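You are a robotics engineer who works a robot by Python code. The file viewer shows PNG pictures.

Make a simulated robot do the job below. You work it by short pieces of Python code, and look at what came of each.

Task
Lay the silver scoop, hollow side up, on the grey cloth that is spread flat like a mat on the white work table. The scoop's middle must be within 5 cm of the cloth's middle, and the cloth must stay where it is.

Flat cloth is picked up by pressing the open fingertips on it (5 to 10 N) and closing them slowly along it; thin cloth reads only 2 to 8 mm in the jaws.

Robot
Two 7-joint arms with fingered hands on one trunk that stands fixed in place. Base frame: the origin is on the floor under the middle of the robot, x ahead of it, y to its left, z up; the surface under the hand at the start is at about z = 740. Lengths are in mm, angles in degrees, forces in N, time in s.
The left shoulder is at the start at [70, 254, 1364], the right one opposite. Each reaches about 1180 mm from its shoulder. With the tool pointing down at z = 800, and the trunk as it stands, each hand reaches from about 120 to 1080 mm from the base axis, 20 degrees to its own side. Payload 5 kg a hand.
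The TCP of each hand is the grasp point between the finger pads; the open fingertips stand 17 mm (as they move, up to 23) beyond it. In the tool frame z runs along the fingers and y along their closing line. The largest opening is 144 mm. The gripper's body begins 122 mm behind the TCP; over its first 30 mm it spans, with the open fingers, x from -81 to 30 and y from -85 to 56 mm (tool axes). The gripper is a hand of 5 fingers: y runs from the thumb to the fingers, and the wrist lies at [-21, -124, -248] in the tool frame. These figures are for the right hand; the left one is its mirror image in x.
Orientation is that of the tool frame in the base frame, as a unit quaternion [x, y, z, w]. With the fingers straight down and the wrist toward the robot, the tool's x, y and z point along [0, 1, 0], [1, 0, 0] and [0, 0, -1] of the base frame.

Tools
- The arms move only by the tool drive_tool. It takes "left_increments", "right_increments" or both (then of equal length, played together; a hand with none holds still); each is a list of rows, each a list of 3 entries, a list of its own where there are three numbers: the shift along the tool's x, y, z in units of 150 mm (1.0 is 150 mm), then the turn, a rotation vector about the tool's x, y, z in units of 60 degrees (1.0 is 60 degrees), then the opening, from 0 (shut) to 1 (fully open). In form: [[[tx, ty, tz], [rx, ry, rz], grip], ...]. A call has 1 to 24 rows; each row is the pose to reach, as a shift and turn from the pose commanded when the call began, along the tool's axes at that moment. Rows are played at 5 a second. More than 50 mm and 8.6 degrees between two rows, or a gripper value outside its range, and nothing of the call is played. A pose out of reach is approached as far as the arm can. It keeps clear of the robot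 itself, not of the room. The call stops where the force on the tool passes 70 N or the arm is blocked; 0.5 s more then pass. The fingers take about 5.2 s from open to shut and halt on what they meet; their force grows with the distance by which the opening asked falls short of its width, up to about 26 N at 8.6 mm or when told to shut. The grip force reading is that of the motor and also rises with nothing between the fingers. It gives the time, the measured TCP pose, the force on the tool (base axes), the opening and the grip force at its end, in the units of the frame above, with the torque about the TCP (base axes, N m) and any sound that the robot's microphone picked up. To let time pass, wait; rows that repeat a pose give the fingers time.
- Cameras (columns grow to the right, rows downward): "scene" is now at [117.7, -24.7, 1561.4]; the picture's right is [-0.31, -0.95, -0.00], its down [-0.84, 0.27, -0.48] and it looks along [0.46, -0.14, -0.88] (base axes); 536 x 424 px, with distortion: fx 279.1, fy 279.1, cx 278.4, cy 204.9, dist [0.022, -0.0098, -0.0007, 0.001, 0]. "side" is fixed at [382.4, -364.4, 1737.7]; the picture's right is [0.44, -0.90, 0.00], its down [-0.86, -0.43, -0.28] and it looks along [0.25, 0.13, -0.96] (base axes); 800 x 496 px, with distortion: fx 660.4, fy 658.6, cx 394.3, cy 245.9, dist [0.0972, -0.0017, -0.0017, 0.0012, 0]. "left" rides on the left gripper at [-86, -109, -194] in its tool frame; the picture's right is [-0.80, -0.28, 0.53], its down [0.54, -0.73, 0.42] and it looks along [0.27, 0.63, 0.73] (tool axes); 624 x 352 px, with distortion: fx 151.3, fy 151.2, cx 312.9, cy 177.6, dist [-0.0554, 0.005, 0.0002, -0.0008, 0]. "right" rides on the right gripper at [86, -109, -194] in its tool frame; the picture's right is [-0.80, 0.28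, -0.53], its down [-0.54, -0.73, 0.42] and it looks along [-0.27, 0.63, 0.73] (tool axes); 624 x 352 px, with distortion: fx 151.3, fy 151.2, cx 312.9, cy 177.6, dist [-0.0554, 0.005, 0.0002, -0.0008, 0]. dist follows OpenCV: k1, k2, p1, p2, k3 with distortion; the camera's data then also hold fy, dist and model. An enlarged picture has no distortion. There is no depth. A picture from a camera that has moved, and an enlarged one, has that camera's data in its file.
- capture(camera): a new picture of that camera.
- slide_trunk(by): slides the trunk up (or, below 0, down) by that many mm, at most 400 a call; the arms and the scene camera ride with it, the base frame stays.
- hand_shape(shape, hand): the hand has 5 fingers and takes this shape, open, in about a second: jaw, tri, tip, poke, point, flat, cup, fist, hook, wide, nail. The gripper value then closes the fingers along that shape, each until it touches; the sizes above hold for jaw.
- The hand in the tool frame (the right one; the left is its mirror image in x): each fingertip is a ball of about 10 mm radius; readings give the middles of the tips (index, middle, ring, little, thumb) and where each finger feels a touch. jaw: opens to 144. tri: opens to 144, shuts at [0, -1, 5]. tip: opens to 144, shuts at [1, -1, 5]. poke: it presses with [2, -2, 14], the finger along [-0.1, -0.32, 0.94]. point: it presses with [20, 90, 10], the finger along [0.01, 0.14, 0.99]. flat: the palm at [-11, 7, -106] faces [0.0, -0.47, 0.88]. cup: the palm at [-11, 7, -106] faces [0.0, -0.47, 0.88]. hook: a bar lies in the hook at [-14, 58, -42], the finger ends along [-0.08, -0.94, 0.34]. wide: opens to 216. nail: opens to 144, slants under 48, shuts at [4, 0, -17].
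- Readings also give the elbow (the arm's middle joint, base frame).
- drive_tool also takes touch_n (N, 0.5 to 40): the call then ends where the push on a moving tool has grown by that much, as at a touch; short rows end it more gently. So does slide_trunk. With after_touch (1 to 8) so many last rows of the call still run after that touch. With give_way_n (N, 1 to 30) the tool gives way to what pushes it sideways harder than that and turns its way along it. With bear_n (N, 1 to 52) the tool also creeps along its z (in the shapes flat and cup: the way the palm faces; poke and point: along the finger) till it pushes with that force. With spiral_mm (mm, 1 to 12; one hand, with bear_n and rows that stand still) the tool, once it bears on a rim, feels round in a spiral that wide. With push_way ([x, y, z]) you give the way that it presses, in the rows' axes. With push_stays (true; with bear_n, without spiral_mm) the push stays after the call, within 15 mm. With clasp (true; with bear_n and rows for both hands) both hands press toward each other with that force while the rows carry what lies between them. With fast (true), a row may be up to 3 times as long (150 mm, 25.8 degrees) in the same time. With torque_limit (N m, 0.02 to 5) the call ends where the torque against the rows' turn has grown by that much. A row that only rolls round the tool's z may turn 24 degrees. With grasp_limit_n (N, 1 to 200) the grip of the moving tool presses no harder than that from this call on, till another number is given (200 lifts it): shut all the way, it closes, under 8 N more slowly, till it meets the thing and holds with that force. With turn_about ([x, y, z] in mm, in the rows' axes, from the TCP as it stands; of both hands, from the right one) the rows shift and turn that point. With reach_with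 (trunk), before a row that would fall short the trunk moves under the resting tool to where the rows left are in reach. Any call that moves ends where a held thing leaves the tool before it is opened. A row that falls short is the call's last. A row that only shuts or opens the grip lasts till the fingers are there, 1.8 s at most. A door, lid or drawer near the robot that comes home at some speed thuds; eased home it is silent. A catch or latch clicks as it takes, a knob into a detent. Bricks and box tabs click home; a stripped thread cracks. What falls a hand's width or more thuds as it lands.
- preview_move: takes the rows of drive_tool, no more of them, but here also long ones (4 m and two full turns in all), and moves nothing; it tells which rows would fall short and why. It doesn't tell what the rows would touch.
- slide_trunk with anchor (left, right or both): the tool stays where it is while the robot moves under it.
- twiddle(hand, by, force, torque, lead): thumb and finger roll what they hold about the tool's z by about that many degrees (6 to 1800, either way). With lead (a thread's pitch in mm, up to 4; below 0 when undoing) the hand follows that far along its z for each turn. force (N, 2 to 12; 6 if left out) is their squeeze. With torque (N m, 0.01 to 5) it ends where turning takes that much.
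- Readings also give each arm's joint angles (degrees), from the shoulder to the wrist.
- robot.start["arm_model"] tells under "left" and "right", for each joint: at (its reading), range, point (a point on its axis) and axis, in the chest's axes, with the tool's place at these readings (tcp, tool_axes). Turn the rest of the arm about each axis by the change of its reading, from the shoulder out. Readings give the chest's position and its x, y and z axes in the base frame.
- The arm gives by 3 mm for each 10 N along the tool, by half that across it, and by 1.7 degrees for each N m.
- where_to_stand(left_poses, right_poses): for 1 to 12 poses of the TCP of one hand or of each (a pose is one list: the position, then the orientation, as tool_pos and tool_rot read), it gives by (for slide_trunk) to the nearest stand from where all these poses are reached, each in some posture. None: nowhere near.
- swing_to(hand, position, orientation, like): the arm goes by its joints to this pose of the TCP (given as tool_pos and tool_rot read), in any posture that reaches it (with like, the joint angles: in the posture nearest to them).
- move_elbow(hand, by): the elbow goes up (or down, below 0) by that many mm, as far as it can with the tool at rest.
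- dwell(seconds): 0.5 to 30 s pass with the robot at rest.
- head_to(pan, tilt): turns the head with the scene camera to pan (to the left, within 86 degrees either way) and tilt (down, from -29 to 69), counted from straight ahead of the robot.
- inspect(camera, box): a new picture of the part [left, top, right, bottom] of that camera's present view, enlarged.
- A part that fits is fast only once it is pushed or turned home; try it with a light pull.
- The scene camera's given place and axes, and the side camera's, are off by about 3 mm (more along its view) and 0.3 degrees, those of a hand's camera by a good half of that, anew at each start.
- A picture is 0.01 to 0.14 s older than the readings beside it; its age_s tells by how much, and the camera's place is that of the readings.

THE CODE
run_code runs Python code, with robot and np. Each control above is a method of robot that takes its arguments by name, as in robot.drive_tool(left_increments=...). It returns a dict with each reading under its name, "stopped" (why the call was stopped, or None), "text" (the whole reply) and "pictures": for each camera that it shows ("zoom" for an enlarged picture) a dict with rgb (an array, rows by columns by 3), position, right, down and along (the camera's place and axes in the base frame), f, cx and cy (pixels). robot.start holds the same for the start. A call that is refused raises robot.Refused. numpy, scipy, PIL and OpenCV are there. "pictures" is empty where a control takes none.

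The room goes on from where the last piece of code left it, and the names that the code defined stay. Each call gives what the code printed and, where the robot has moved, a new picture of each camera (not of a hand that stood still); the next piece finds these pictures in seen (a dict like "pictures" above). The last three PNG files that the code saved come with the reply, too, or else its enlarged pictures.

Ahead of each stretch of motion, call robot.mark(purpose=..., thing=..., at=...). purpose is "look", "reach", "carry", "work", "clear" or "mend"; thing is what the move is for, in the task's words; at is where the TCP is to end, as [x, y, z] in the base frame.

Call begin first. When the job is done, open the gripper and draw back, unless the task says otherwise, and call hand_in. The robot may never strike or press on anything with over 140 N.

Request:
begin()

```text
The code runs in /workdir/runs/start0.
time: 0.0
left_tool_pos: [647.8, 11.3, 1030.3]
left_tool_rot: [0.707, 0.707, 0.0, -0.002]
left_wrist_force: [-0.3, -0.6, -0.6]
left_moment: [-0.01, -0.01, 0.05]
left_opening: 143.8
left_grip_force: 0.1
left_shape: jaw
left_fingertips: [[-9.2, 80.7, 5.1], [14.6, 81.6, 6.3], [38.9, 82.5, -0.2], [61.3, 80.0, -26.1], [0.2, -82.9, 3.1]]
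left_joint angles: [23.4, -6.2, -26.3, 121.0, -12.2, -110.7, 20.3]
left_elbow: [280.4, 186.5, 947.4]
right_tool_pos: [543.2, -640.8, 1000.9]
right_tool_rot: [0.708, 0.707, -0.001, 0.0]
right_wrist_force: [-1.0, -0.1, -1.0]
right_moment: [0.02, -0.01, 0.01]
right_opening: 144.0
right_grip_force: 0.1
right_shape: jaw
right_fingertips: [[9.0, 80.7, 4.4], [-15.8, 82.1, 6.7], [-39.5, 83.4, 0.3], [-61.0, 80.0, -26.0], [-0.2, -82.1, 2.8]]
right_joint angles: [-30.4, 61.1, 36.9, 115.4, 64.0, -66.0, 7.1]
right_elbow: [-11.6, -674.6, 1171.0]
trunk travel left (down, up): [-461.0, 479.0]
chest position: [5.6, -4.0, 1362.9]
chest axes: [[1.0, 0.0, -0.0036], [0.0, 1.0, 0.003], [0.0036, -0.003, 1.0]]
head pan, tilt: [-17.8, 61.2]
at 0 s; pictures: scene, right, left, side
```

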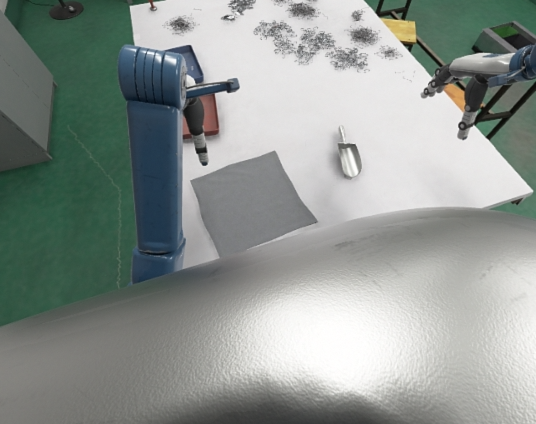

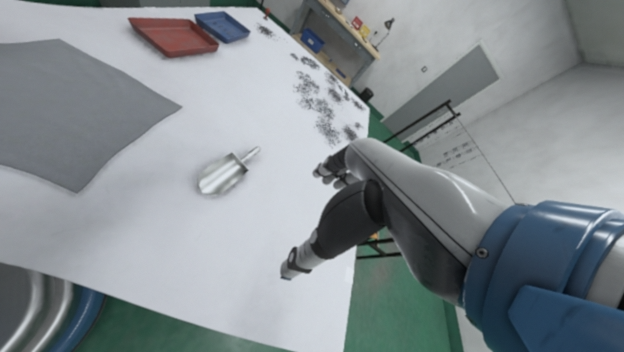

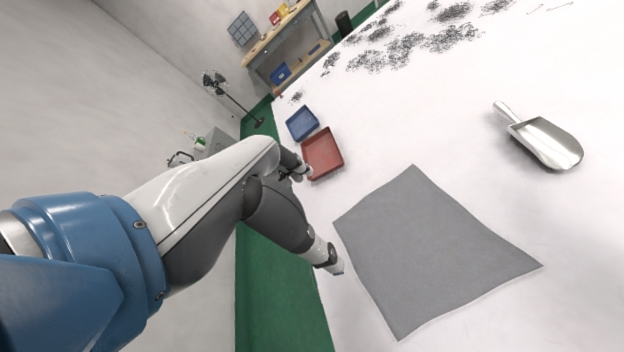

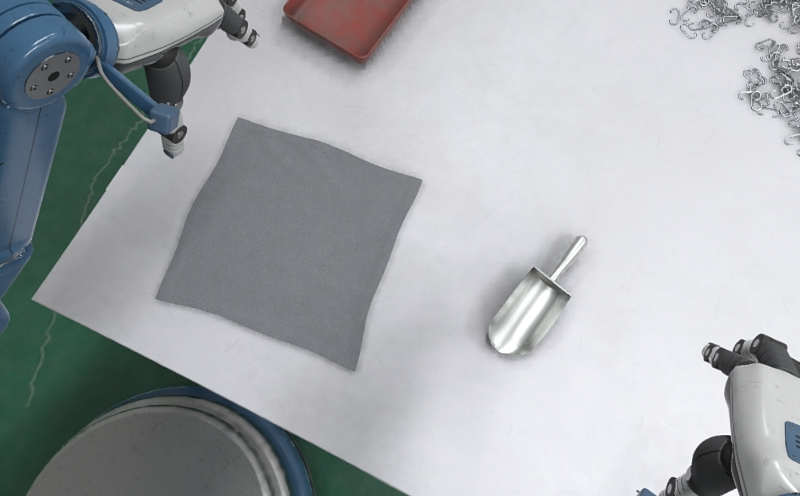

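```python
import numpy as np, cv2
from PIL import Image
S=robot.start
print(S.keys())
for k,p in S['pictures'].items():
    print(k,{a:(b if a!='rgb' else b.shape) for a,b in p.items()})
z1=robot.inspect(camera='side',box=[460,215,620,375])
z2=robot.inspect(camera='scene',box=[310,115,390,195])
z3=robot.inspect(camera='left',box=[480,85,600,185])
z4=robot.inspect(camera='right',box=[180,130,280,210])
for i,z in enumerate([z1,z2,z3,z4]):
    p=z['pictures']['zoom']
    print({a:(b if a!='rgb' else b.shape) for a,b in p.items()})
    Image.fromarray(p['rgb']).save(f'z{i+1}.png')
```

```text
dict_keys(['stopped', 'text', 'time', 'left_tool_pos', 'left_tool_rot', 'left_wrist_force', 'left_moment', 'left_opening', 'left_grip_force', 'left_shape', 'left_fingertips', 'left_joint angles', 'left_elbow', 'right_tool_pos', 'right_tool_rot', 'right_wrist_force', 'right_moment', 'right_opening', 'right_grip_force', 'right_shape', 'right_fingertips', 'right_joint angles', 'right_elbow', 'trunk travel left (down, up)', 'chest position', 'chest axes', 'head pan, tilt', 'pictures', 'arm_model'])
scene {'position': array([ 117.7,  -24.7, 1561.4]), 'right': array([-0.3062, -0.952 , -0.0018]), 'down': array([-0.8357,  0.2697, -0.4783]), 'along': array([ 0.4558, -0.145 , -0.8782]), 'f': 279.1, 'cx': 278.4, 'cy': 204.9, 'fy': 279.1, 'dist': array([ 0.022 , -0.0098, -0.0007,  0.001 ,  0.    ]), 'model': 'radial', 'age_s': 0.051, 'rgb': (424, 536, 3)}
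right {'position': array([ 434.5, -553.9, 1196. ]), 'right': array([ 0.2839, -0.7961,  0.5344]), 'down': array([-0.7258, -0.5426, -0.4229]), 'along': array([ 0.6266, -0.2678, -0.7319]), 'f': 151.3, 'cx': 312.9, 'cy': 177.6, 'fy': 151.2, 'dist': array([-0.0554,  0.005 ,  0.0002, -0.0008,  0.    ]), 'model': 'radial', 'age_s': 0.053, 'rgb': (352, 624, 3)}
left {'position': array([ 540.2,  -74.3, 1225.4]), 'right': array([-0.2845, -0.7955, -0.535 ]), 'down': array([-0.726 ,  0.5433, -0.4216]), 'along': array([ 0.626 ,  0.2685, -0.7321]), 'f': 151.3, 'cx': 312.9, 'cy': 177.6, 'fy': 151.2, 'dist': array([-0.0554,  0.005 ,  0.0002, -0.0008,  0.    ]), 'model': 'radial', 'age_s': 0.036, 'rgb': (352, 624, 3)}
side {'position': array([ 382.4, -364.4, 1737.7]), 'right': array([ 0.4447, -0.8957,  0.    ]), 'down': array([-0.8595, -0.4267, -0.2814]), 'along': array([ 0.252 ,  0.1251, -0.9596]), 'f': 660.4, 'cx': 394.3, 'cy': 245.9, 'fy': 658.6, 'dist': array([ 0.0972, -0.0017, -0.0017,  0.0012,  0.    ]), 'model': 'radial', 'age_s': 0.087, 'rgb': (496, 800, 3)}
{'position': array([ 382.4, -364.4, 1737.7]), 'right': array([ 0.4447, -0.8957,  0.    ]), 'down': array([-0.8595, -0.4267, -0.2814]), 'along': array([ 0.252 ,  0.1251, -0.9596]), 'f': 2062.5, 'cx': -50.3, 'cy': 96.5, 'age_s': 0.087, 'rgb': (499, 800, 3)}
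{'position': array([ 117.7,  -24.7, 1561.4]), 'right': array([-0.3062, -0.952 , -0.0018]), 'down': array([-0.8357,  0.2697, -0.4783]), 'along': array([ 0.4558, -0.145 , -0.8782]), 'f': 1472.7, 'cx': -108.3, 'cy': 472.8, 'age_s': 0.051, 'rgb': (421, 536, 3)}
{'position': array([ 540.2,  -74.3, 1225.4]), 'right': array([-0.2845, -0.7955, -0.535 ]), 'down': array([-0.726 ,  0.5433, -0.4216]), 'along': array([ 0.626 ,  0.2685, -0.7321]), 'f': 446.1, 'cx': -457.0, 'cy': 324.8, 'age_s': 0.036, 'rgb': (350, 624, 3)}
{'position': array([ 434.5, -553.9, 1196. ]), 'right': array([ 0.2839, -0.7961,  0.5344]), 'down': array([-0.7258, -0.5426, -0.4229]), 'along': array([ 0.6266, -0.2678, -0.7319]), 'f': 631.5, 'cx': 671.6, 'cy': 208.6, 'age_s': 0.053, 'rgb': (350, 624, 3)}
at 0 s; pictures: z2.png, z3.png, z4.png
```

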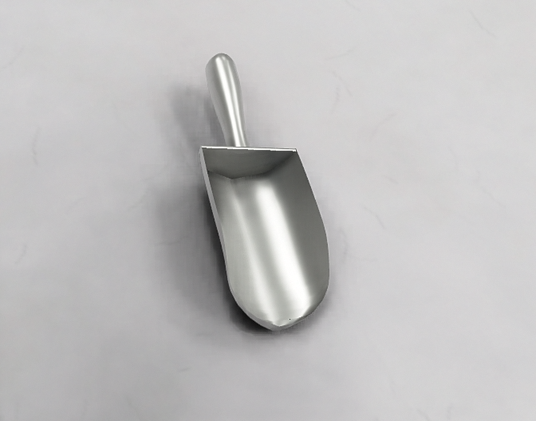

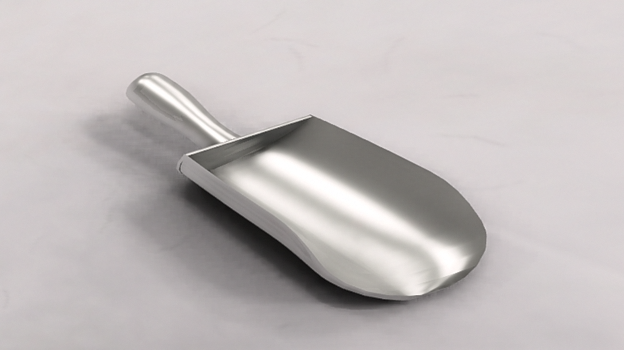

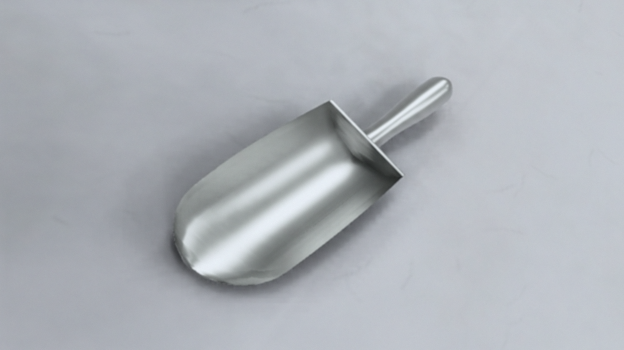

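View /workdir/runs/start0/z1.png

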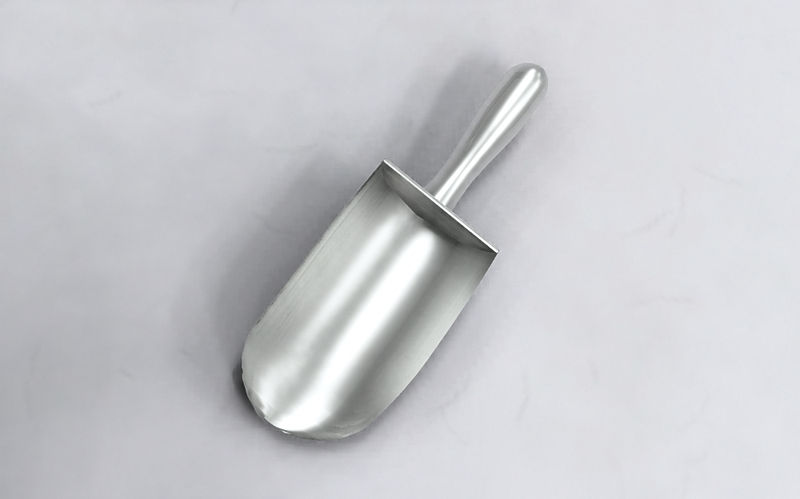

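```python
def ray(p,uv):
    fy=p.get('fy',p['f'])
    K=np.array([[p['f'],0,p['cx']],[0,fy,p['cy']],[0,0,1.]])
    d=p.get('dist',None)
    d=np.zeros(5) if d is None else np.array(d,float)
    n=cv2.undistortPoints(np.array([[uv]],float),K,d)[0,0]
    v=np.array(p['right'])*n[0]+np.array(p['down'])*n[1]+np.array(p['along'])
    return np.array(p['position'],float),v/np.linalg.norm(v)
def tri(obs):
    A=np.zeros((3,3));b=np.zeros(3);R=[]
    for p,uv in obs:
        o,v=ray(p,uv);M=np.eye(3)-np.outer(v,v);A+=M;b+=M@o;R.append((o,M))
    x=np.linalg.solve(A,b)
    return x.round(1),[round(float(np.linalg.norm(M@(x-o))),1) for o,M in R]
def onz(p,uv,z):
    o,v=ray(p,uv);return (o+v*(z-o[2])/v[2]).round(1)
def proj(p,X):
    X=np.atleast_2d(np.array(X,float))-p['position']
    c=np.stack([X@p['right'],X@p['down'],X@p['along']],1)
    K=np.array([[p['f'],0,p['cx']],[0,p.get('fy',p['f']),p['cy']],[0,0,1.]])
    d=p.get('dist',None); d=np.zeros(5) if d is None else np.array(d,float)
    return cv2.projectPoints(c,np.zeros(3),np.zeros(3),K,d)[0][:,0]
Z=[z['pictures']['zoom'] for z in (z1,z2,z3,z4)]
F={'cornerL':[(384,160),(201,147),(184,155),(331,100)],
'cornerR':[(498,252),(296,150),(312,115),(403,177)],
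'hend':[(529,81),(221,68),(147,90),(438,90)],
'neck':[(440,197),(236,146),(228,140),(372,139)],
'tip':[(283,432),(275,329),(455,282),(187,265)]}
for k,v in F.items(): print(k,tri(list(zip(Z,v))))
P=S['pictures']
C={'far-left':[('side',(238,118)),('scene',(190,181)),('left',(332,222)),('right',(59,39))],
'far-right':[('side',(422,180)),('scene',(275,151)),('left',(413,164)),('right',(182,107))],
'near-right':[('side',(355,371)),('scene',(318,222)),('left',(543,265)),('right',(77,193))],
'near-left':[('side',(156,298)),('left',(398,341))]}
for k,v in C.items(): print(k,tri([(P[c],uv) for c,uv in v]),onz(P['side'],v[0][1],742))
print(S['arm_model']['right'])
```

```text
cornerL (array([ 704.4, -439.5,  771.4]), [3.6, 2.6, 2.8, 1.5])
cornerR (array([ 690.1, -508.2,  759. ]), [3.0, 2.9, 2.8, 2.6])
hend (array([ 775.5, -488.3,  759.3]), [2.4, 3.8, 0.6, 2.5])
neck (array([ 705. , -472.7,  756.9]), [4.3, 6.3, 1.9, 3.0])
tip (array([ 566.7, -444.9,  747.6]), [7.8, 9.2, 6.5, 3.3])
far-left (array([734.2, 102.7, 732.6]), [5.1, 4.4, 6.3, 2.9]) [726.5  94.5 742. ]
far-right (array([ 768.7, -222.2,  734.7]), [2.9, 3.1, 3.5, 2.6]) [ 763.4 -225.2  742. ]
near-right (array([ 446.5, -266.5,  734.4]), [2.4, 1.8, 3.4, 1.9]) [ 444.1 -268.6  742. ]
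near-left (array([409.3,  61.6, 720.7]), [0.0, 0.0]) [408.7  52.7 742. ]
{'at': [-30.4, 61.12, 36.87, 115.37, 64.05, -65.96, 7.11], 'range': [[-66.0, 170.0], [-23.0, 147.0], [-147.0, 147.0], [2.0, 144.0], [-164.0, 164.0], [-115.0, 115.0], [-172.0, 172.0]], 'point': [[65.1, -167.5, 1.2], [65.1, -249.6, 1.4], [31.0, -372.7, -56.8], [-15.0, -670.1, -190.8], [125.5, -686.6, -172.1], [409.7, -653.1, -105.9], [443.1, -653.3, -149.6]], 'axis': [[0.0, -1.0, 0.003], [-0.8644, 0.0015, 0.5029], [-0.2429, -0.8769, -0.4148], [-0.1664, -0.3836, 0.9084], [0.9676, 0.1141, 0.2254], [0.0981, -0.9919, 0.0808], [0.6068, -0.0048, -0.7949]], 'slides': [False, False, False, False, False, False, False], 'tcp': [535.5, -633.2, -353.4], 'tool_axes': [[0.0003, 1.0, -0.0058], [1.0, -0.0002, 0.0062], [0.0062, -0.0058, -1.0]]}
at 0 s; pictures: none, as the robot has not moved
```

```python
def zoom_at(cam,X,half,P=P):
    u,v=proj(P[cam],X)[0]
    h,w=P[cam]['rgb'].shape[:2]
    hw=half*w/h
    box=[int(max(0,u-hw)),int(max(0,v-half)),int(min(w,u+hw)),int(min(h,v+half))]
    return robot.inspect(camera=cam,box=box)['pictures']['zoom']
H={c:zoom_at(c,[730,-480,760],h) for c,h in [('side',42),('scene',28),('left',24),('right',24)]}
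def sheet(ims,name,scale=1,cols=2):
    ims=[cv2.resize(i,None,fx=scale,fy=scale,interpolation=cv2.INTER_CUBIC) for i in ims]
    h=max(i.shape[0] for i in ims);w=max(i.shape[1] for i in ims)
    rows=(len(ims)+cols-1)//cols
    o=np.zeros((rows*h,cols*w,3),np.uint8)
    for k,i in enumerate(ims):
        o[(k//cols)*h:(k//cols)*h+i.shape[0],(k%cols)*w:(k%cols)*w+i.shape[1]]=i
    Image.fromarray(o).save(name);print(name,w,h)
sheet([H[c]['rgb'] for c in H],'h.png')
```

```text
h.png 800 499
at 0 s; pictures: h.png
```

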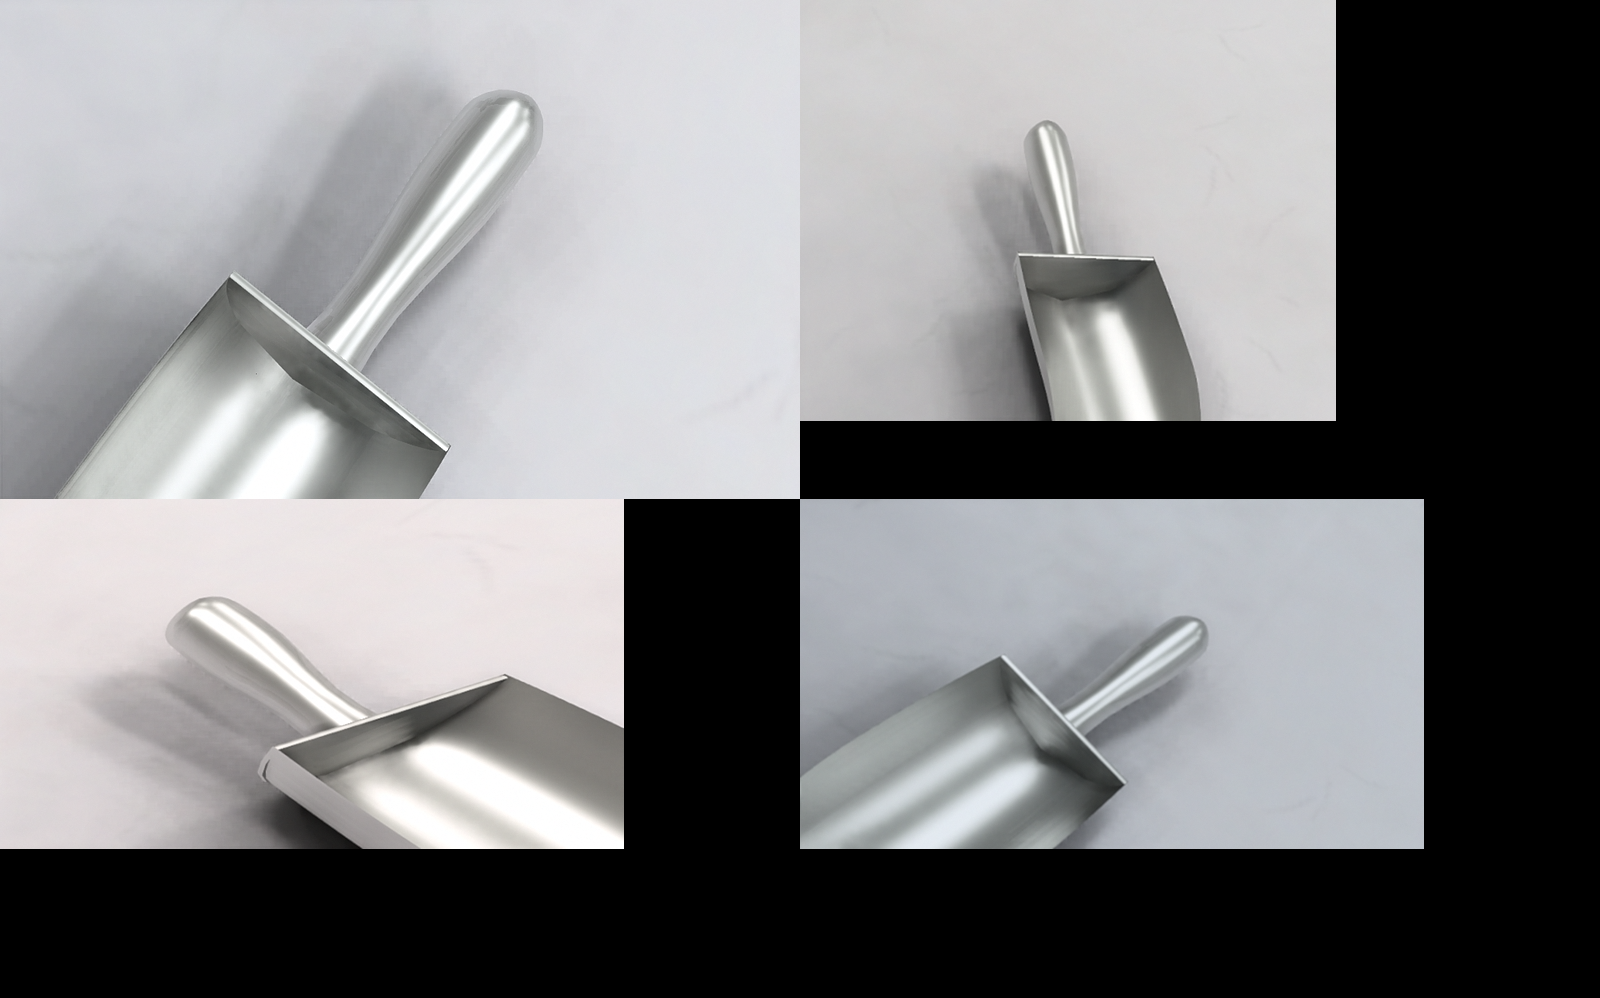

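```python
cor={'FL':[734,102,734],'FR':[769,-222,734],'NR':[446,-266,734],'NL':[409,56,734]}
CZ={};ims=[]
for k,X in cor.items():
    for c,h in [('side',30),('scene',24),('left',22),('right',22)]:
        u,v=proj(P[c],X)[0]
        hh,ww=P[c]['rgb'].shape[:2]
        if not(2<u<ww-2 and 2<v<hh-2):
            ims.append(np.zeros((300,300,3),np.uint8));continue
        p=zoom_at(c,X,h);uv=proj(p,X)[0]
        x0,y0=int(uv[0])-150,int(uv[1])-150
        im=cv2.copyMakeBorder(p['rgb'],300,300,300,300,cv2.BORDER_CONSTANT)[y0+300:y0+600,x0+300:x0+600]
        CZ[k,c]=(p,x0,y0);ims.append(im)
sheet(ims,'c.png',cols=4)
```

```text
c.png 300 300
at 0 s; pictures: c.png
```

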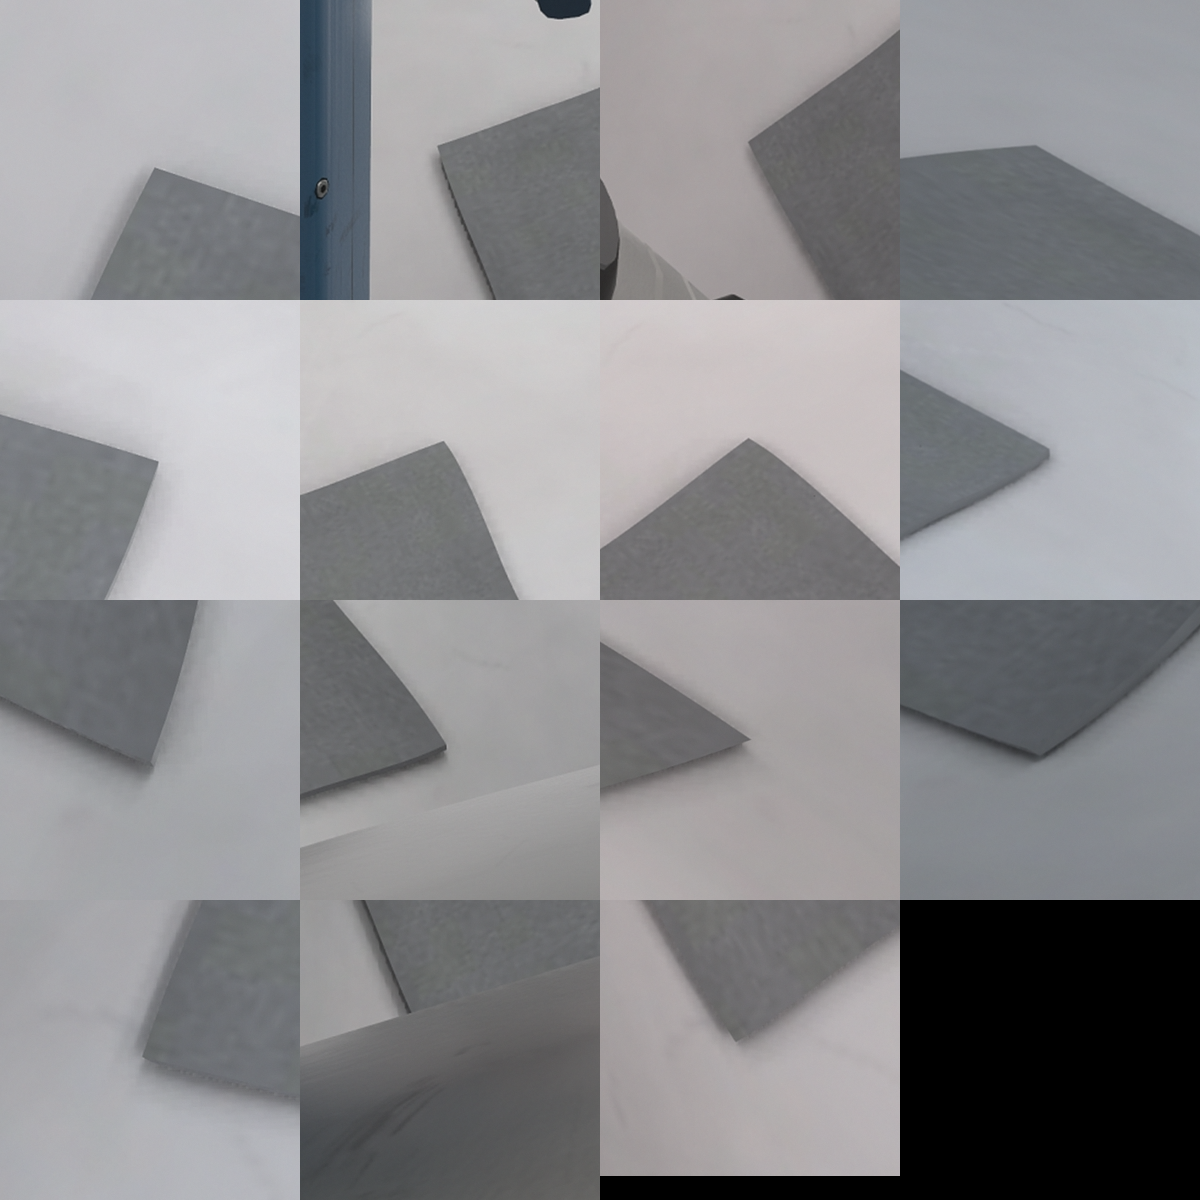

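```python
from scipy.optimize import least_squares
from scipy.spatial.transform import Rotation as Rot, Slerp
cams=['side','scene','left','right']
pix={'FL':[(155,168),(438,146),(748,142),(1036,145)],'FR':[(159,462),(444,441),(749,438),(1049,449)],
'NR':[(152,765),(446,744),(751,740),(1042,754)],'NL':[(143,1056),None,(737,1042),None]}
obs=[]
for r,k in enumerate(cor):
    for j,c in enumerate(cams):
        if pix[k][j] is None: continue
        p,x0,y0=CZ[k,c];obs.append((k,c,p,(pix[k][j][0]-300*j+x0,pix[k][j][1]-300*r+y0)))
off={'side':(0,0),'scene':(800,0),'left':(0,499),'right':(800,499)}
hp={'cL':[(232,273),(1018,254),(274,748),(1003,656)],'cR':[(449,449),(1154,258),(507,675),(1125,783)],'he':[(505,127),(1046,143),(203,632),(1187,637)]}
for k,v in hp.items():
    for c,uv in zip(cams,v): obs.append((k,c,H[c],(uv[0]-off[c][0],uv[1]-off[c][1])))
names=list(cor)+list(hp)
X0=np.array([tri([(p,uv) for k,c,p,uv in obs if k==n])[0] for n in names])
rays=[(names.index(k),cams.index(c),*ray(p,uv)) for k,c,p,uv in obs]
sp=[3,3,1.8,1.8];sr=np.radians([.3,.3,.2,.2])
def res(x):
    X=x[:3*len(names)].reshape(-1,3);E=x[3*len(names):].reshape(4,6);r=[]
    for i,j,o,v in rays:
        o2=o+E[j,:3];v2=Rot.from_rotvec(E[j,3:]).apply(v);d=X[i]-o2
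        r+=list((d-v2*(d@v2))/(1.5 if names[i]=='he' else 0.7))
    for j in range(4): r+=list(E[j,:3]/sp[j])+list(E[j,3:]/sr[j])
    r+=list((X[:4,2]-X[:4,2].mean())/0.7)
    return np.array(r)
sol=least_squares(res,np.r_[X0.ravel(),np.zeros(24)],x_scale='jac')
XB=dict(zip(names,sol.x[:3*len(names)].reshape(-1,3)));EB=sol.x[3*len(names):].reshape(4,6)
for n in names: print(n,XB[n].round(1))
print(EB[:,:3].round(1),np.degrees(EB[:,3:]).round(2),sol.cost)
def corr(p,c):
    e=EB[cams.index(c)];q=dict(p);R=Rot.from_rotvec(e[3:])
    q['position']=np.array(p['position'])+e[:3]
    for a in('right','down','along'): q[a]=R.apply(np.array(p[a],float))
    return q
g=cv2.cvtColor(P['side']['rgb'],cv2.COLOR_RGB2GRAY)
m=np.zeros_like(g);cv2.fillPoly(m,[np.array([(232,105),(435,172),(362,385),(145,305)])],1)
mk=((g<165)&(m>0)).astype(np.uint8)
cnt=max(cv2.findContours(mk,cv2.RETR_EXTERNAL,cv2.CHAIN_APPROX_NONE)[0],key=cv2.contourArea)[:,0]
zc=np.mean([XB[k][2] for k in cor])
W=np.array([onz(corr(P['side'],'side'),tuple(map(float,q)),zc)[:2] for q in cnt],np.float32)
M=cv2.moments(W);cloth=np.array([M['m10']/M['m00'],M['m01']/M['m00']]);print('cloth',cloth,zc,np.mean([XB[k] for k in cor],0))
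print('tip',onz(corr(Z[0],'side'),(283,432),745))
```

```text
FL [734.9 102.4 735.4]
FR [ 770.9 -222.7  735.5]
NR [ 446.5 -266.1  735.5]
NL [409.9  59.2 735.5]
cL [ 705.2 -440.1  770.1]
cR [ 691.  -508.5  757.9]
he [ 776.8 -489.2  756.5]
[[ 0.  -1.3  2.5]
 [ 1.2 -1.8 -3. ]
 [-1.4  1.2 -0.5]
 [ 1.  -0.1  0.7]] [[ 0.16 -0.14 -0.01]
 [ 0.04  0.05 -0.14]
 [-0.    0.07  0.01]
 [-0.02 -0.04 -0.12]] 7.924225283260557
cloth [590.90042443 -74.18846712] 735.5069028101515 [590.53965122 -81.81732225 735.50690281]
tip [ 567.  -451.1  745. ]
at 0 s; pictures: none, as the robot has not moved
```

```python
L={'side':[(505,127),(346,335)],'scene':[(246,143),(268,248)],'left':[(203,133),(338,211)],'right':[(387,138),(277,219)]}
planes=[]
for c,(a,b) in L.items():
    q=corr(H[c],c);o,v1=ray(q,a);_,v2=ray(q,b);n=np.cross(v1,v2);n/=np.linalg.norm(n);planes.append((n,n@o))
pts=[]
for x in (705,740,775):
    A=np.array([n[1:] for n,d in planes]);b=np.array([d-n[0]*x for n,d in planes])
    yz=np.linalg.lstsq(A,b,rcond=None)[0];pts.append([x,*yz]);print(x,yz.round(1),(A@yz-b).round(1))
q=corr(H['side'],'side')
for a,b in [((455,112),(527,170)),((410,178),(478,232)),((353,280),(398,316)),((320,315),(368,354))]:
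    A_,B_=onz(q,a,756),onz(q,b,756);print((A_+B_)/2,np.linalg.norm(A_-B_).round(1))
hd=np.array(pts[2])-np.array(pts[0]);hd[2]=0;hd/=np.linalg.norm(hd);print(hd)
tx=-hd;tz=np.array([0,0,-1.]);ty=np.cross(tz,tx)
Rg=Rot.from_matrix(np.stack([tx,ty,tz],1));print(Rg.as_quat(),ty)
def rows_from(p0,R0,poses):
    out=[]
    for p,R,gp in poses:
        out.append([list(map(float,R0.inv().apply(np.array(p)-p0)/150)),list(map(float,np.degrees((R0.inv()*R).as_rotvec())/60)),float(gp)])
    return out
p0=np.array(S['right_tool_pos']);R0=Rot.from_quat(S['right_tool_rot'])
G=np.array([738,-481.5,763.])
pl=G+np.array([591-677,-77+470,3])
pv=robot.preview_move(right_increments=rows_from(p0,R0,[(G+[0,0,70],Rg,.4),(G,Rg,.4),(G+[0,0,60],Rg,.4),(pl+[0,0,60],Rg,.4),(pl,Rg,.4)]))
print(pv['text'])
```

```text
705 [-473.6  754.2] [-0.4 -1.9  1.5  1. ]
740 [-481.1  754.9] [-0.1 -0.4  0.3  0.2]
775 [-488.7  755.6] [ 0.2  1.1 -0.9 -0.6]
[ 772.9 -487.7  756. ] 23.7
[ 751.25 -483.25  756.  ] 22.0
[ 720.2  -476.85  756.  ] 14.6
[ 707.55 -473.25  756.  ] 15.6
[ 0.97766009 -0.21019217  0.        ]
[0.10568801 0.99439934 0.         0.        ] [0.21019217 0.97766009 0.        ]
every row is in reach
right fingertips at the last pose, as now bent (base frame): [[658.0, -5.0, 764.0], [683.0, -9.0, 763.0], [706.0, -13.0, 769.0], [726.0, -20.0, 795.0], [633.0, -167.0, 766.0]]
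at 0 s; pictures: scene, side
```

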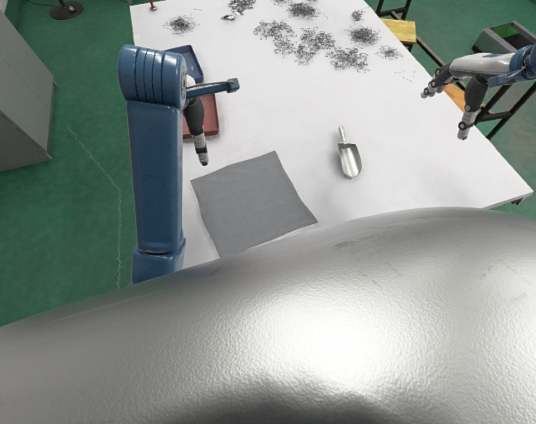

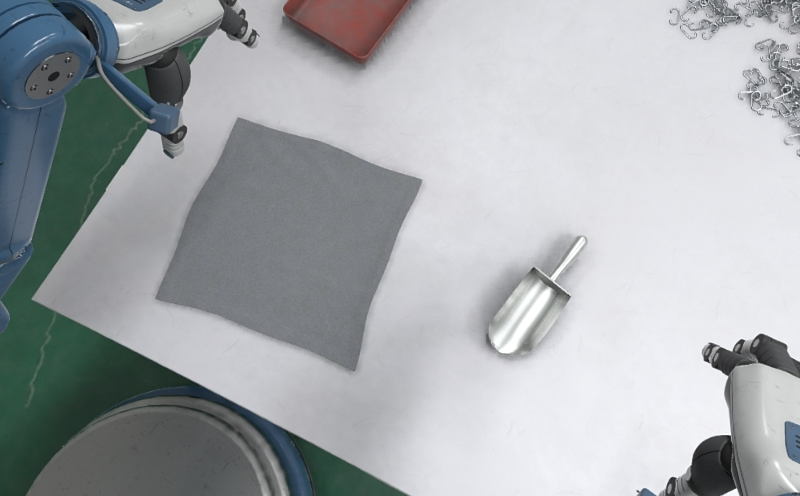

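```python
def bez(c,s):
    c=[np.array(a,float) for a in c]
    while len(c)>1: c=[a*(1-s)+b*s for a,b in zip(c[:-1],c[1:])]
    return c[0]
def path(ctrl,Ra,Rb,ga,gb,n):
    ss=np.linspace(0,1,400);Q=np.array([bez(ctrl,s) for s in ss]);d=np.r_[0,np.cumsum(np.linalg.norm(np.diff(Q,axis=0),axis=1))];d/=d[-1]
    sl=Slerp([0,1],Rot.concatenate([Ra,Rb]));out=[]
    for i in range(1,n+1):
        t=i/n;e=t*t*(3-2*t)
        out.append((bez(ctrl,np.interp(e,d,ss)),sl(e),ga+(gb-ga)*t))
    return out
G=np.array([742,-481.5,760.])
hov=G+[0,0,60]
poses=path([p0,[690,-523,975],hov+[0,0,90],hov],R0,Rg,1,0.4,16)
robot.mark(purpose='reach',thing='silver scoop',at=list(map(float,G)))
r=robot.drive_tool(right_increments=rows_from(p0,R0,poses))
print(r['text'])
cp,cR=hov.copy(),Rg
```

```text
time: 4.8
left_tool_pos: [647.8, 10.9, 1030.0]
left_tool_rot: [0.707, 0.707, 0.0, -0.002]
left_wrist_force: [-0.3, 0.1, -0.4]
left_moment: [0.0, 0.0, 0.02]
left_opening: 143.8
left_grip_force: 0.1
left_shape: jaw
left_fingertips: [[-9.2, 80.7, 5.1], [14.6, 81.6, 6.3], [38.9, 82.5, -0.2], [61.3, 80.0, -26.1], [0.2, -82.9, 3.1]]
left_joint angles: [23.3, -6.2, -26.5, 121.1, -12.4, -110.8, 20.3]
left_elbow: [281.7, 188.7, 949.5]
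right_tool_pos: [740.4, -479.7, 822.8]
right_tool_rot: [0.105, 0.994, 0.002, 0.002]
right_wrist_force: [0.5, 0.1, 1.0]
right_moment: [-0.04, -0.01, -0.03]
right_opening: 58.0
right_grip_force: 0.1
right_shape: jaw
right_fingertips: [[8.5, 38.6, 5.9], [-15.2, 39.2, 5.8], [-38.6, 40.4, 0.2], [-61.3, 43.9, -16.9], [0.1, -39.4, 3.6]]
right_joint angles: [35.4, 44.0, -25.5, 64.5, 86.0, -83.0, -81.5]
right_elbow: [299.8, -565.7, 1098.6]
right joints allow a turn about the tool's z of: [280.0, -100.0]
trunk travel left (down, up): [-461.0, 479.0]
chest position: [6.9, -2.2, 1363.8]
chest axes: [[1.0, 0.0, -0.0051], [0.0, 1.0, 0.0025], [0.0051, -0.0025, 1.0]]
head pan, tilt: [-17.8, 61.2]
at 5 s; pictures: scene, right, side
```

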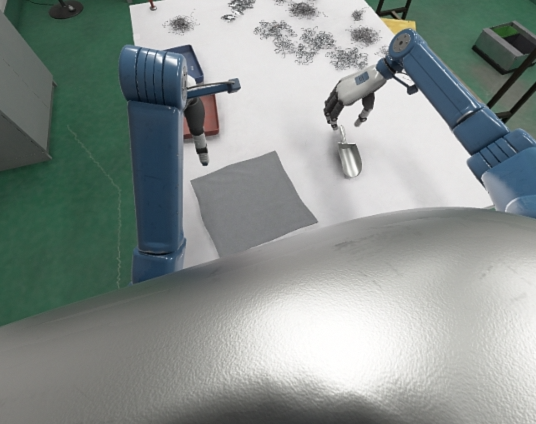

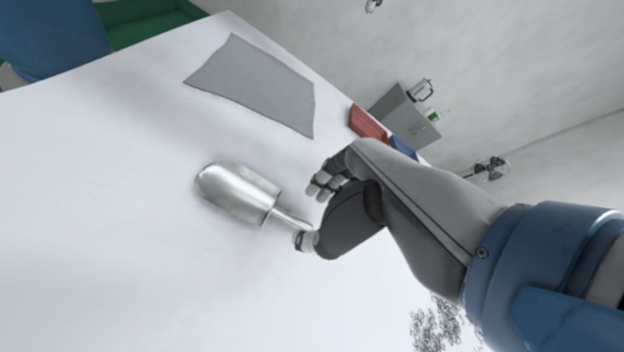

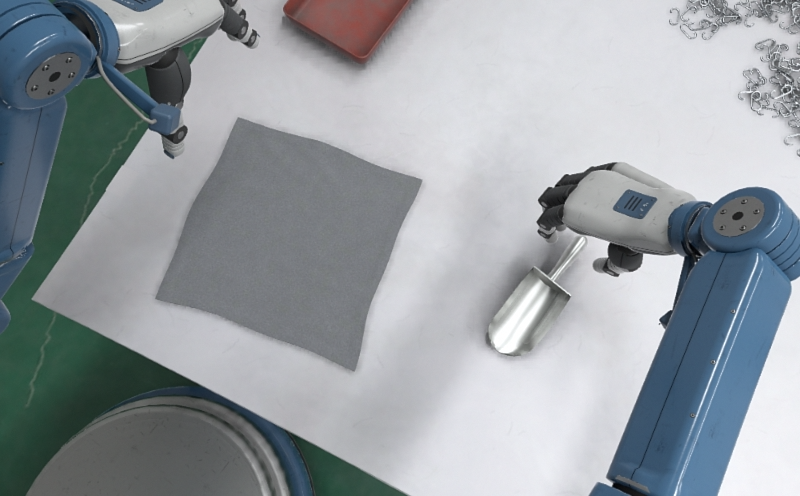

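```python
P2=dict(seen)
zr=zoom_at('right',[720,-478,760],42,P2)
zs=zoom_at('side',[740,-480,790],60,P2)
tp=np.array(r['right_tool_pos']);tR=Rot.from_quat(r['right_tool_rot'])
tips=tp+tR.apply(np.array(r['right_fingertips']))
ims=[]
for c,p in(('right',zr),('side',zs)):
    im=p['rgb'].copy()
    q=p if c=='right' else corr(p,c)
    for uv in proj(q,np.array([XB['cL'],XB['cR'],*pts])): cv2.circle(im,tuple(np.round(uv).astype(int)),3,(255,0,0),-1)
    for uv in proj(q,tips): cv2.circle(im,tuple(np.round(uv).astype(int)),3,(0,255,0),-1)
    ims.append(im)
sheet(ims,'h2.png')
print(tips.round(1))
```

```text
h2.png 800 499
[[ 740.2 -440.2  817. ]
 [ 763.5 -444.5  817.2]
 [ 786.6 -448.3  822.9]
 [ 809.4 -449.6  840.1]
 [ 732.1 -518.2  819. ]]
at 5 s; pictures: h2.png
```

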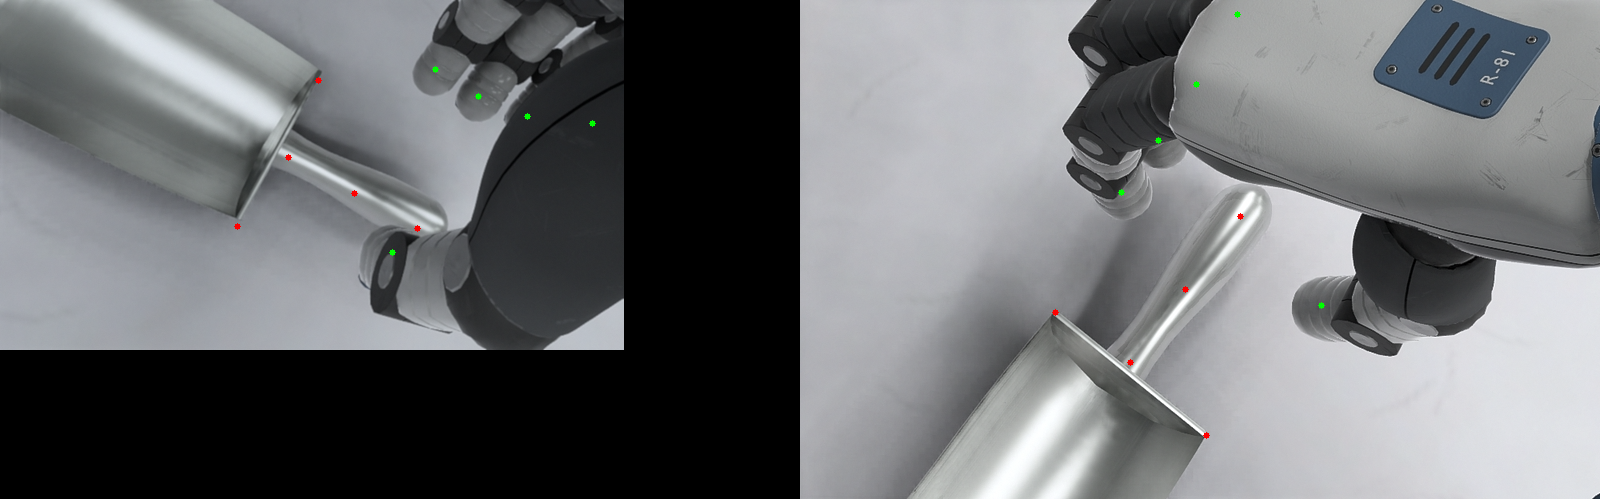

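```python
c_=robot.capture(camera='right');print(c_['text'][:900])
print(zr['position'],P2['right']['position'],tp+tR.apply([86,-109,-194]),zr['f'])
print(tR.inv().apply(zr['position']-tp), R0.inv().apply(P['right']['position']-p0))
ims=[];CZ2={}
for k in ['FL','FR','NR','NL','cL','cR']:
    X=XB[k];p=zoom_at('right',X,28,P2);uv=proj(p,X)[0]
    x0,y0=int(uv[0])-150,int(uv[1])-150
    im=cv2.copyMakeBorder(p['rgb'],300,300,300,300,cv2.BORDER_CONSTANT)[y0+300:y0+600,x0+300:x0+600]
    CZ2[k]=(p,x0,y0);ims.append(im);print(k,p['f'])
sheet(ims,'c2.png',cols=3)
```

```text
taken
[ 632.1 -568.  1018.5] [ 632.1 -568.  1018.5] [ 632.67214737 -569.01488716 1016.01118161] 605.1
[  86.76270978 -108.11610579 -196.48768373] [  86.47034144 -109.09826074 -195.06860218]
FL 870.3
FR 926.0
NR 767.1
NL 726.6
cL 927.6
cR 895.8
c2.png 300 300
at 5 s; pictures: c2.png
```

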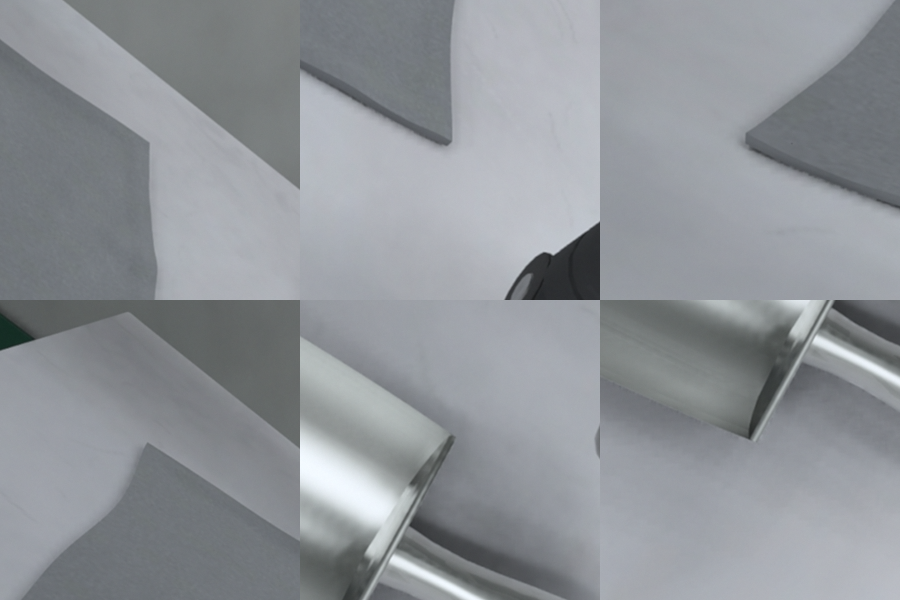

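```python
px2={'FL':(149,143),'FR':(451,141),'NR':(746,134),'NL':(148,443),'cL':(454,436),'cR':(753,440)}
obs2=list(obs)
for i,k in enumerate(['FL','FR','NR','NL','cL','cR']):
    p,x0,y0=CZ2[k];obs2.append((k,'right',p,(px2[k][0]-300*(i%3)+x0,px2[k][1]-300*(i//3)+y0)))
obs2.append(('he','right',zr,(426,218)))
def Bm(p): return np.stack([p['right'],p['down'],p['along']],1)
rays2=[(names.index(k),cams.index(c),Bm(p),*ray(p,uv)) for k,c,p,uv in obs2]
def res2(x):
    X=x[:3*len(names)].reshape(-1,3);E=x[3*len(names):].reshape(4,6);r=[]
    for i,j,B,o,v in rays2:
        o2=o+B@E[j,:3];v2=Rot.from_rotvec(B@E[j,3:]).apply(v);d=X[i]-o2
        r+=list((d-v2*(d@v2))/(1.5 if names[i]=='he' else 0.7))
    for j in range(4): r+=list(E[j,:3]/sp[j]/np.array([1,1,1.6]))+list(E[j,3:]/sr[j])
    r+=list((X[:4,2]-X[:4,2].mean())/0.7)
    return np.array(r)
sol2=least_squares(res2,np.r_[X0.ravel(),np.zeros(24)],x_scale='jac')
XB2=dict(zip(names,sol2.x[:3*len(names)].reshape(-1,3)));EB2=sol2.x[3*len(names):].reshape(4,6)
sd=np.sqrt(np.diag(np.linalg.inv(sol2.jac.T@sol2.jac)))[:21].reshape(-1,3)
for n,s in zip(names,sd): print(n,XB2[n].round(1),(XB2[n]-XB[n]).round(1),s.round(1))
print(EB2[:,:3].round(1),np.degrees(EB2[:,3:]).round(2),sol2.cost)
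```

```text
FL [729.4  97.4 743.9] [-5.4 -5.   8.4] [1.4 2.1 2.5]
FR [ 765.2 -223.6  743.8] [-5.7 -0.9  8.3] [1.  1.1 2.5]
NR [ 444.7 -266.4  744.4] [-1.8 -0.2  8.8] [0.8 1.  2.3]
NL [408.6  55.  744. ] [-1.3 -4.1  8.4] [1.3 2.  2.4]
cL [ 700.5 -438.4  777.8] [-4.7  1.7  7.7] [0.8 0.7 2.6]
cR [ 686.6 -506.3  765.4] [-4.4  2.3  7.5] [0.8 0.6 2.8]
he [ 770.9 -486.4  765.3] [-5.9  2.7  8.8] [1.5 1.  3.2]
[[ 0.3 -0.2  0.3]
 [ 2.5 -0.8  7.2]
 [ 0.5  1.5 -3.6]
 [-1.1 -1.6 -2. ]] [[ 0.11 -0.1   0.03]
 [ 0.01  0.13  0.13]
 [-0.1   0.15 -0.02]
 [ 0.04  0.01  0.17]] 14.7442197959344
at 5 s; pictures: none, as the robot has not moved
```

```python
def corr(p,c):
    e=EB2[cams.index(c)];q=dict(p);B=Bm(p);R=Rot.from_rotvec(B@e[3:])
    q['position']=np.array(p['position'])+B@e[:3]
    for a in('right','down','along'): q[a]=R.apply(np.array(p[a],float))
    return q
planes=[]
for c,p,(a,b) in [(c,H[c],L[c]) for c in L]+[('right',zr,((426,218),(292,148)))]:
    q=corr(p,c);o,v1=ray(q,a);_,v2=ray(q,b);n=np.cross(v1,v2);n/=np.linalg.norm(n);planes.append((n,n@o))
pts=[]
for x in (700,737,770):
    A=np.array([n[1:] for n,d in planes]);b=np.array([d-n[0]*x for n,d in planes])
    yz=np.linalg.lstsq(A,b,rcond=None)[0];pts.append([x,*yz]);print(x,yz.round(1),(A@yz-b).round(1))
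tip=onz(corr(Z[0],'side'),(283,432),753);end=XB2['he']+hd*12
mid=(tip+end)/2;print(tip,end,mid)
zc=744
W=np.array([onz(corr(P['side'],'side'),tuple(map(float,q)),zc)[:2] for q in cnt],np.float32)
M=cv2.moments(W);cloth=np.array([M['m10']/M['m00'],M['m01']/M['m00']]);print('cloth',cloth,np.mean([XB2[k] for k in cor],0))
im=P['side']['rgb'].copy();cv2.polylines(im,[cnt],True,(255,0,0),1);Image.fromarray(im).save('cl.png')
```

```text
700 [-471.4  762.6] [-0.2 -1.9  1.4  1.2 -0.3]
737 [-479.1  763.8] [ 0.3 -0.3 -0.   0.7 -0.7]
770 [-486.   764.9] [ 0.7  1.2 -1.3  0.2 -1.1]
[ 563.9 -449.4  753. ] [ 782.60055262 -488.94440456  765.34343993] [ 673.25027631 -469.17220228  759.17171996]
cloth [587.31410217 -76.83471141] [586.98175507 -84.38990246 743.99260124]
at 5 s; pictures: cl.png
```

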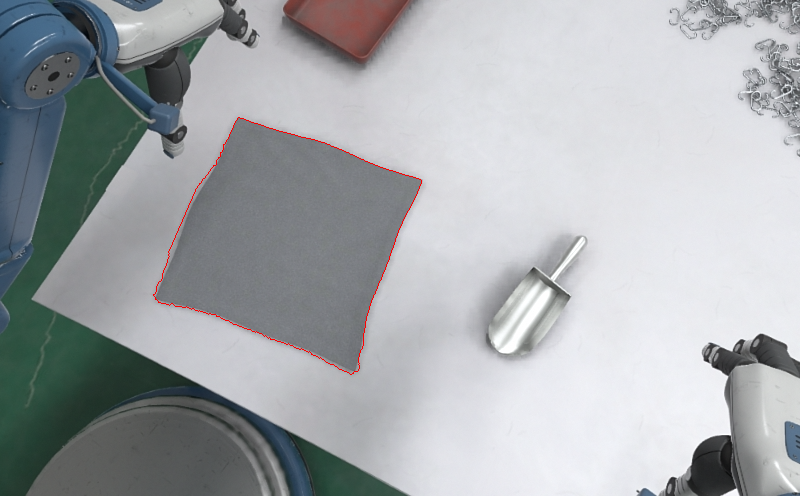

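```python
G=np.array([737,-479.1,763.5])
robot.mark(purpose='reach',thing='silver scoop',at=list(map(float,G)))
poses=path([tp,G+[0,0,25],G],tR,tR,0.4,0.28,7)
r=robot.drive_tool(right_increments=rows_from(tp,tR,poses))
def show(r): print('\n'.join(l for l in r['text'].split('\n') if not l.startswith(('left','chest','head','trunk'))),'\nstopped:',r['stopped'])
show(r)
if r['stopped'] is None and np.linalg.norm(r['right_wrist_force'])<4 and np.linalg.norm(np.array(r['right_tool_pos'])-G)<4:
    r=robot.drive_tool(right_increments=[[[0,0,0],[0,0,0],0.0]])
    show(r)
```

```text
time: 6.7
right_tool_pos: [738.3, -479.4, 764.6]
right_tool_rot: [0.105, 0.994, 0.002, 0.001]
right_wrist_force: [-0.4, -0.4, -1.3]
right_moment: [-0.01, 0.01, -0.01]
right_opening: 40.9
right_grip_force: 0.0
right_shape: jaw
right_fingertips: [[8.0, 28.3, 5.1], [-14.9, 30.6, 5.1], [-39.1, 31.6, -0.3], [-60.8, 33.4, -16.6], [1.2, -25.8, 3.6]]
right_joint angles: [34.4, 41.1, -26.0, 58.4, 84.8, -80.2, -86.9]
right_elbow: [297.9, -547.6, 1080.0]
right joints allow a turn about the tool's z of: [270.0, -90.0] 
stopped: None
time: 8.7
right_tool_pos: [738.1, -479.5, 764.4]
right_tool_rot: [0.105, 0.994, 0.002, 0.001]
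right_wrist_force: [-0.4, 0.2, 0.0]
right_mean force: [-0.04, -0.14, -0.19]
right_moment: [0.0, 0.04, 0.04]
right_opening: 11.5
right_grip_force: 26.4
right_shape: jaw
right_fingertips: [[8.1, 14.7, 6.6], [-16.2, 16.1, 4.2], [-39.2, 14.9, -0.2], [-60.8, 12.4, -16.6], [0.9, -16.3, 3.6]]
right_touch: [[7.9, 8.7, 2.8], [-14.5, 9.1, 1.9], [-37.1, 8.6, -3.0], -, [0.4, -9.2, 1.9]]
right_joint angles: [34.4, 41.1, -26.0, 58.4, 84.8, -80.2, -86.9]
right_elbow: [297.9, -547.6, 1080.0]
right joints allow a turn about the tool's z of: [270.0, -90.0] 
stopped: None
at 9 s; pictures: scene, right, side
```

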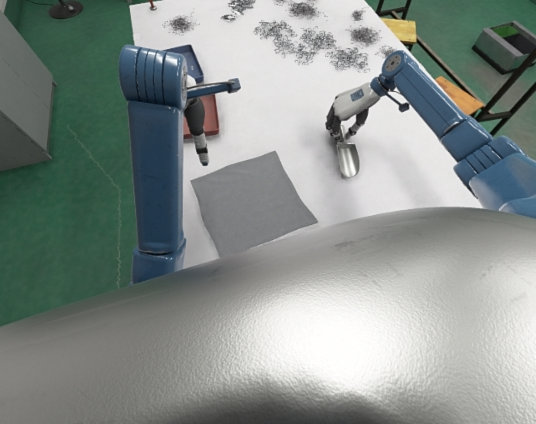

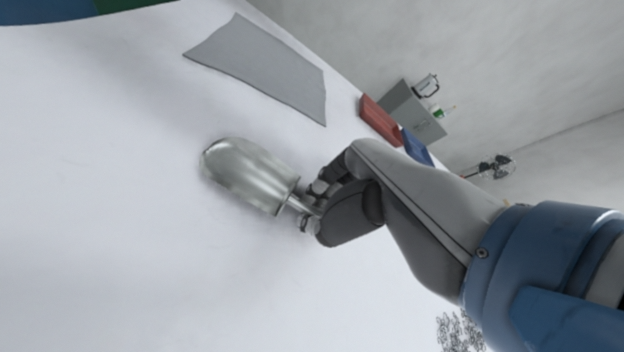

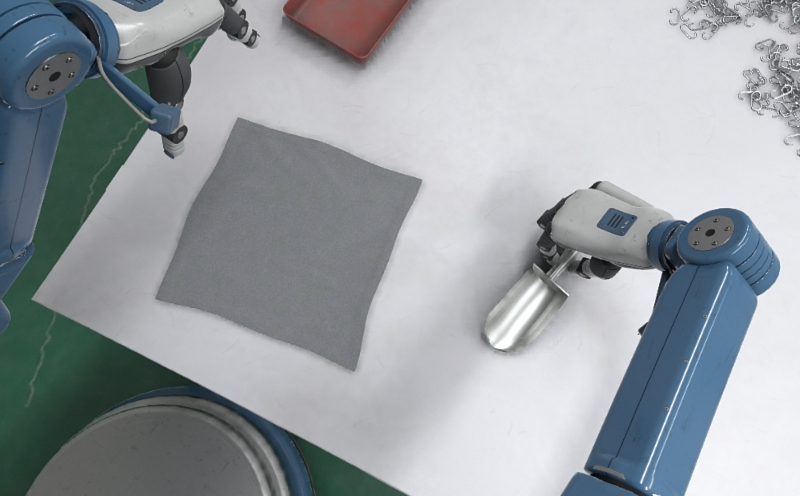

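```python
P3=dict(seen);P3['left']=robot.capture(camera='left')['pictures']['left']
H3={c:zoom_at(c,[670,-465,765],h,P3) for c,h in [('side',75),('scene',40),('left',45),('right',62)]}
sheet([H3[c]['rgb'] for c in H3],'h3.png')
```

```text
h3.png 800 499
at 9 s; pictures: h3.png
```

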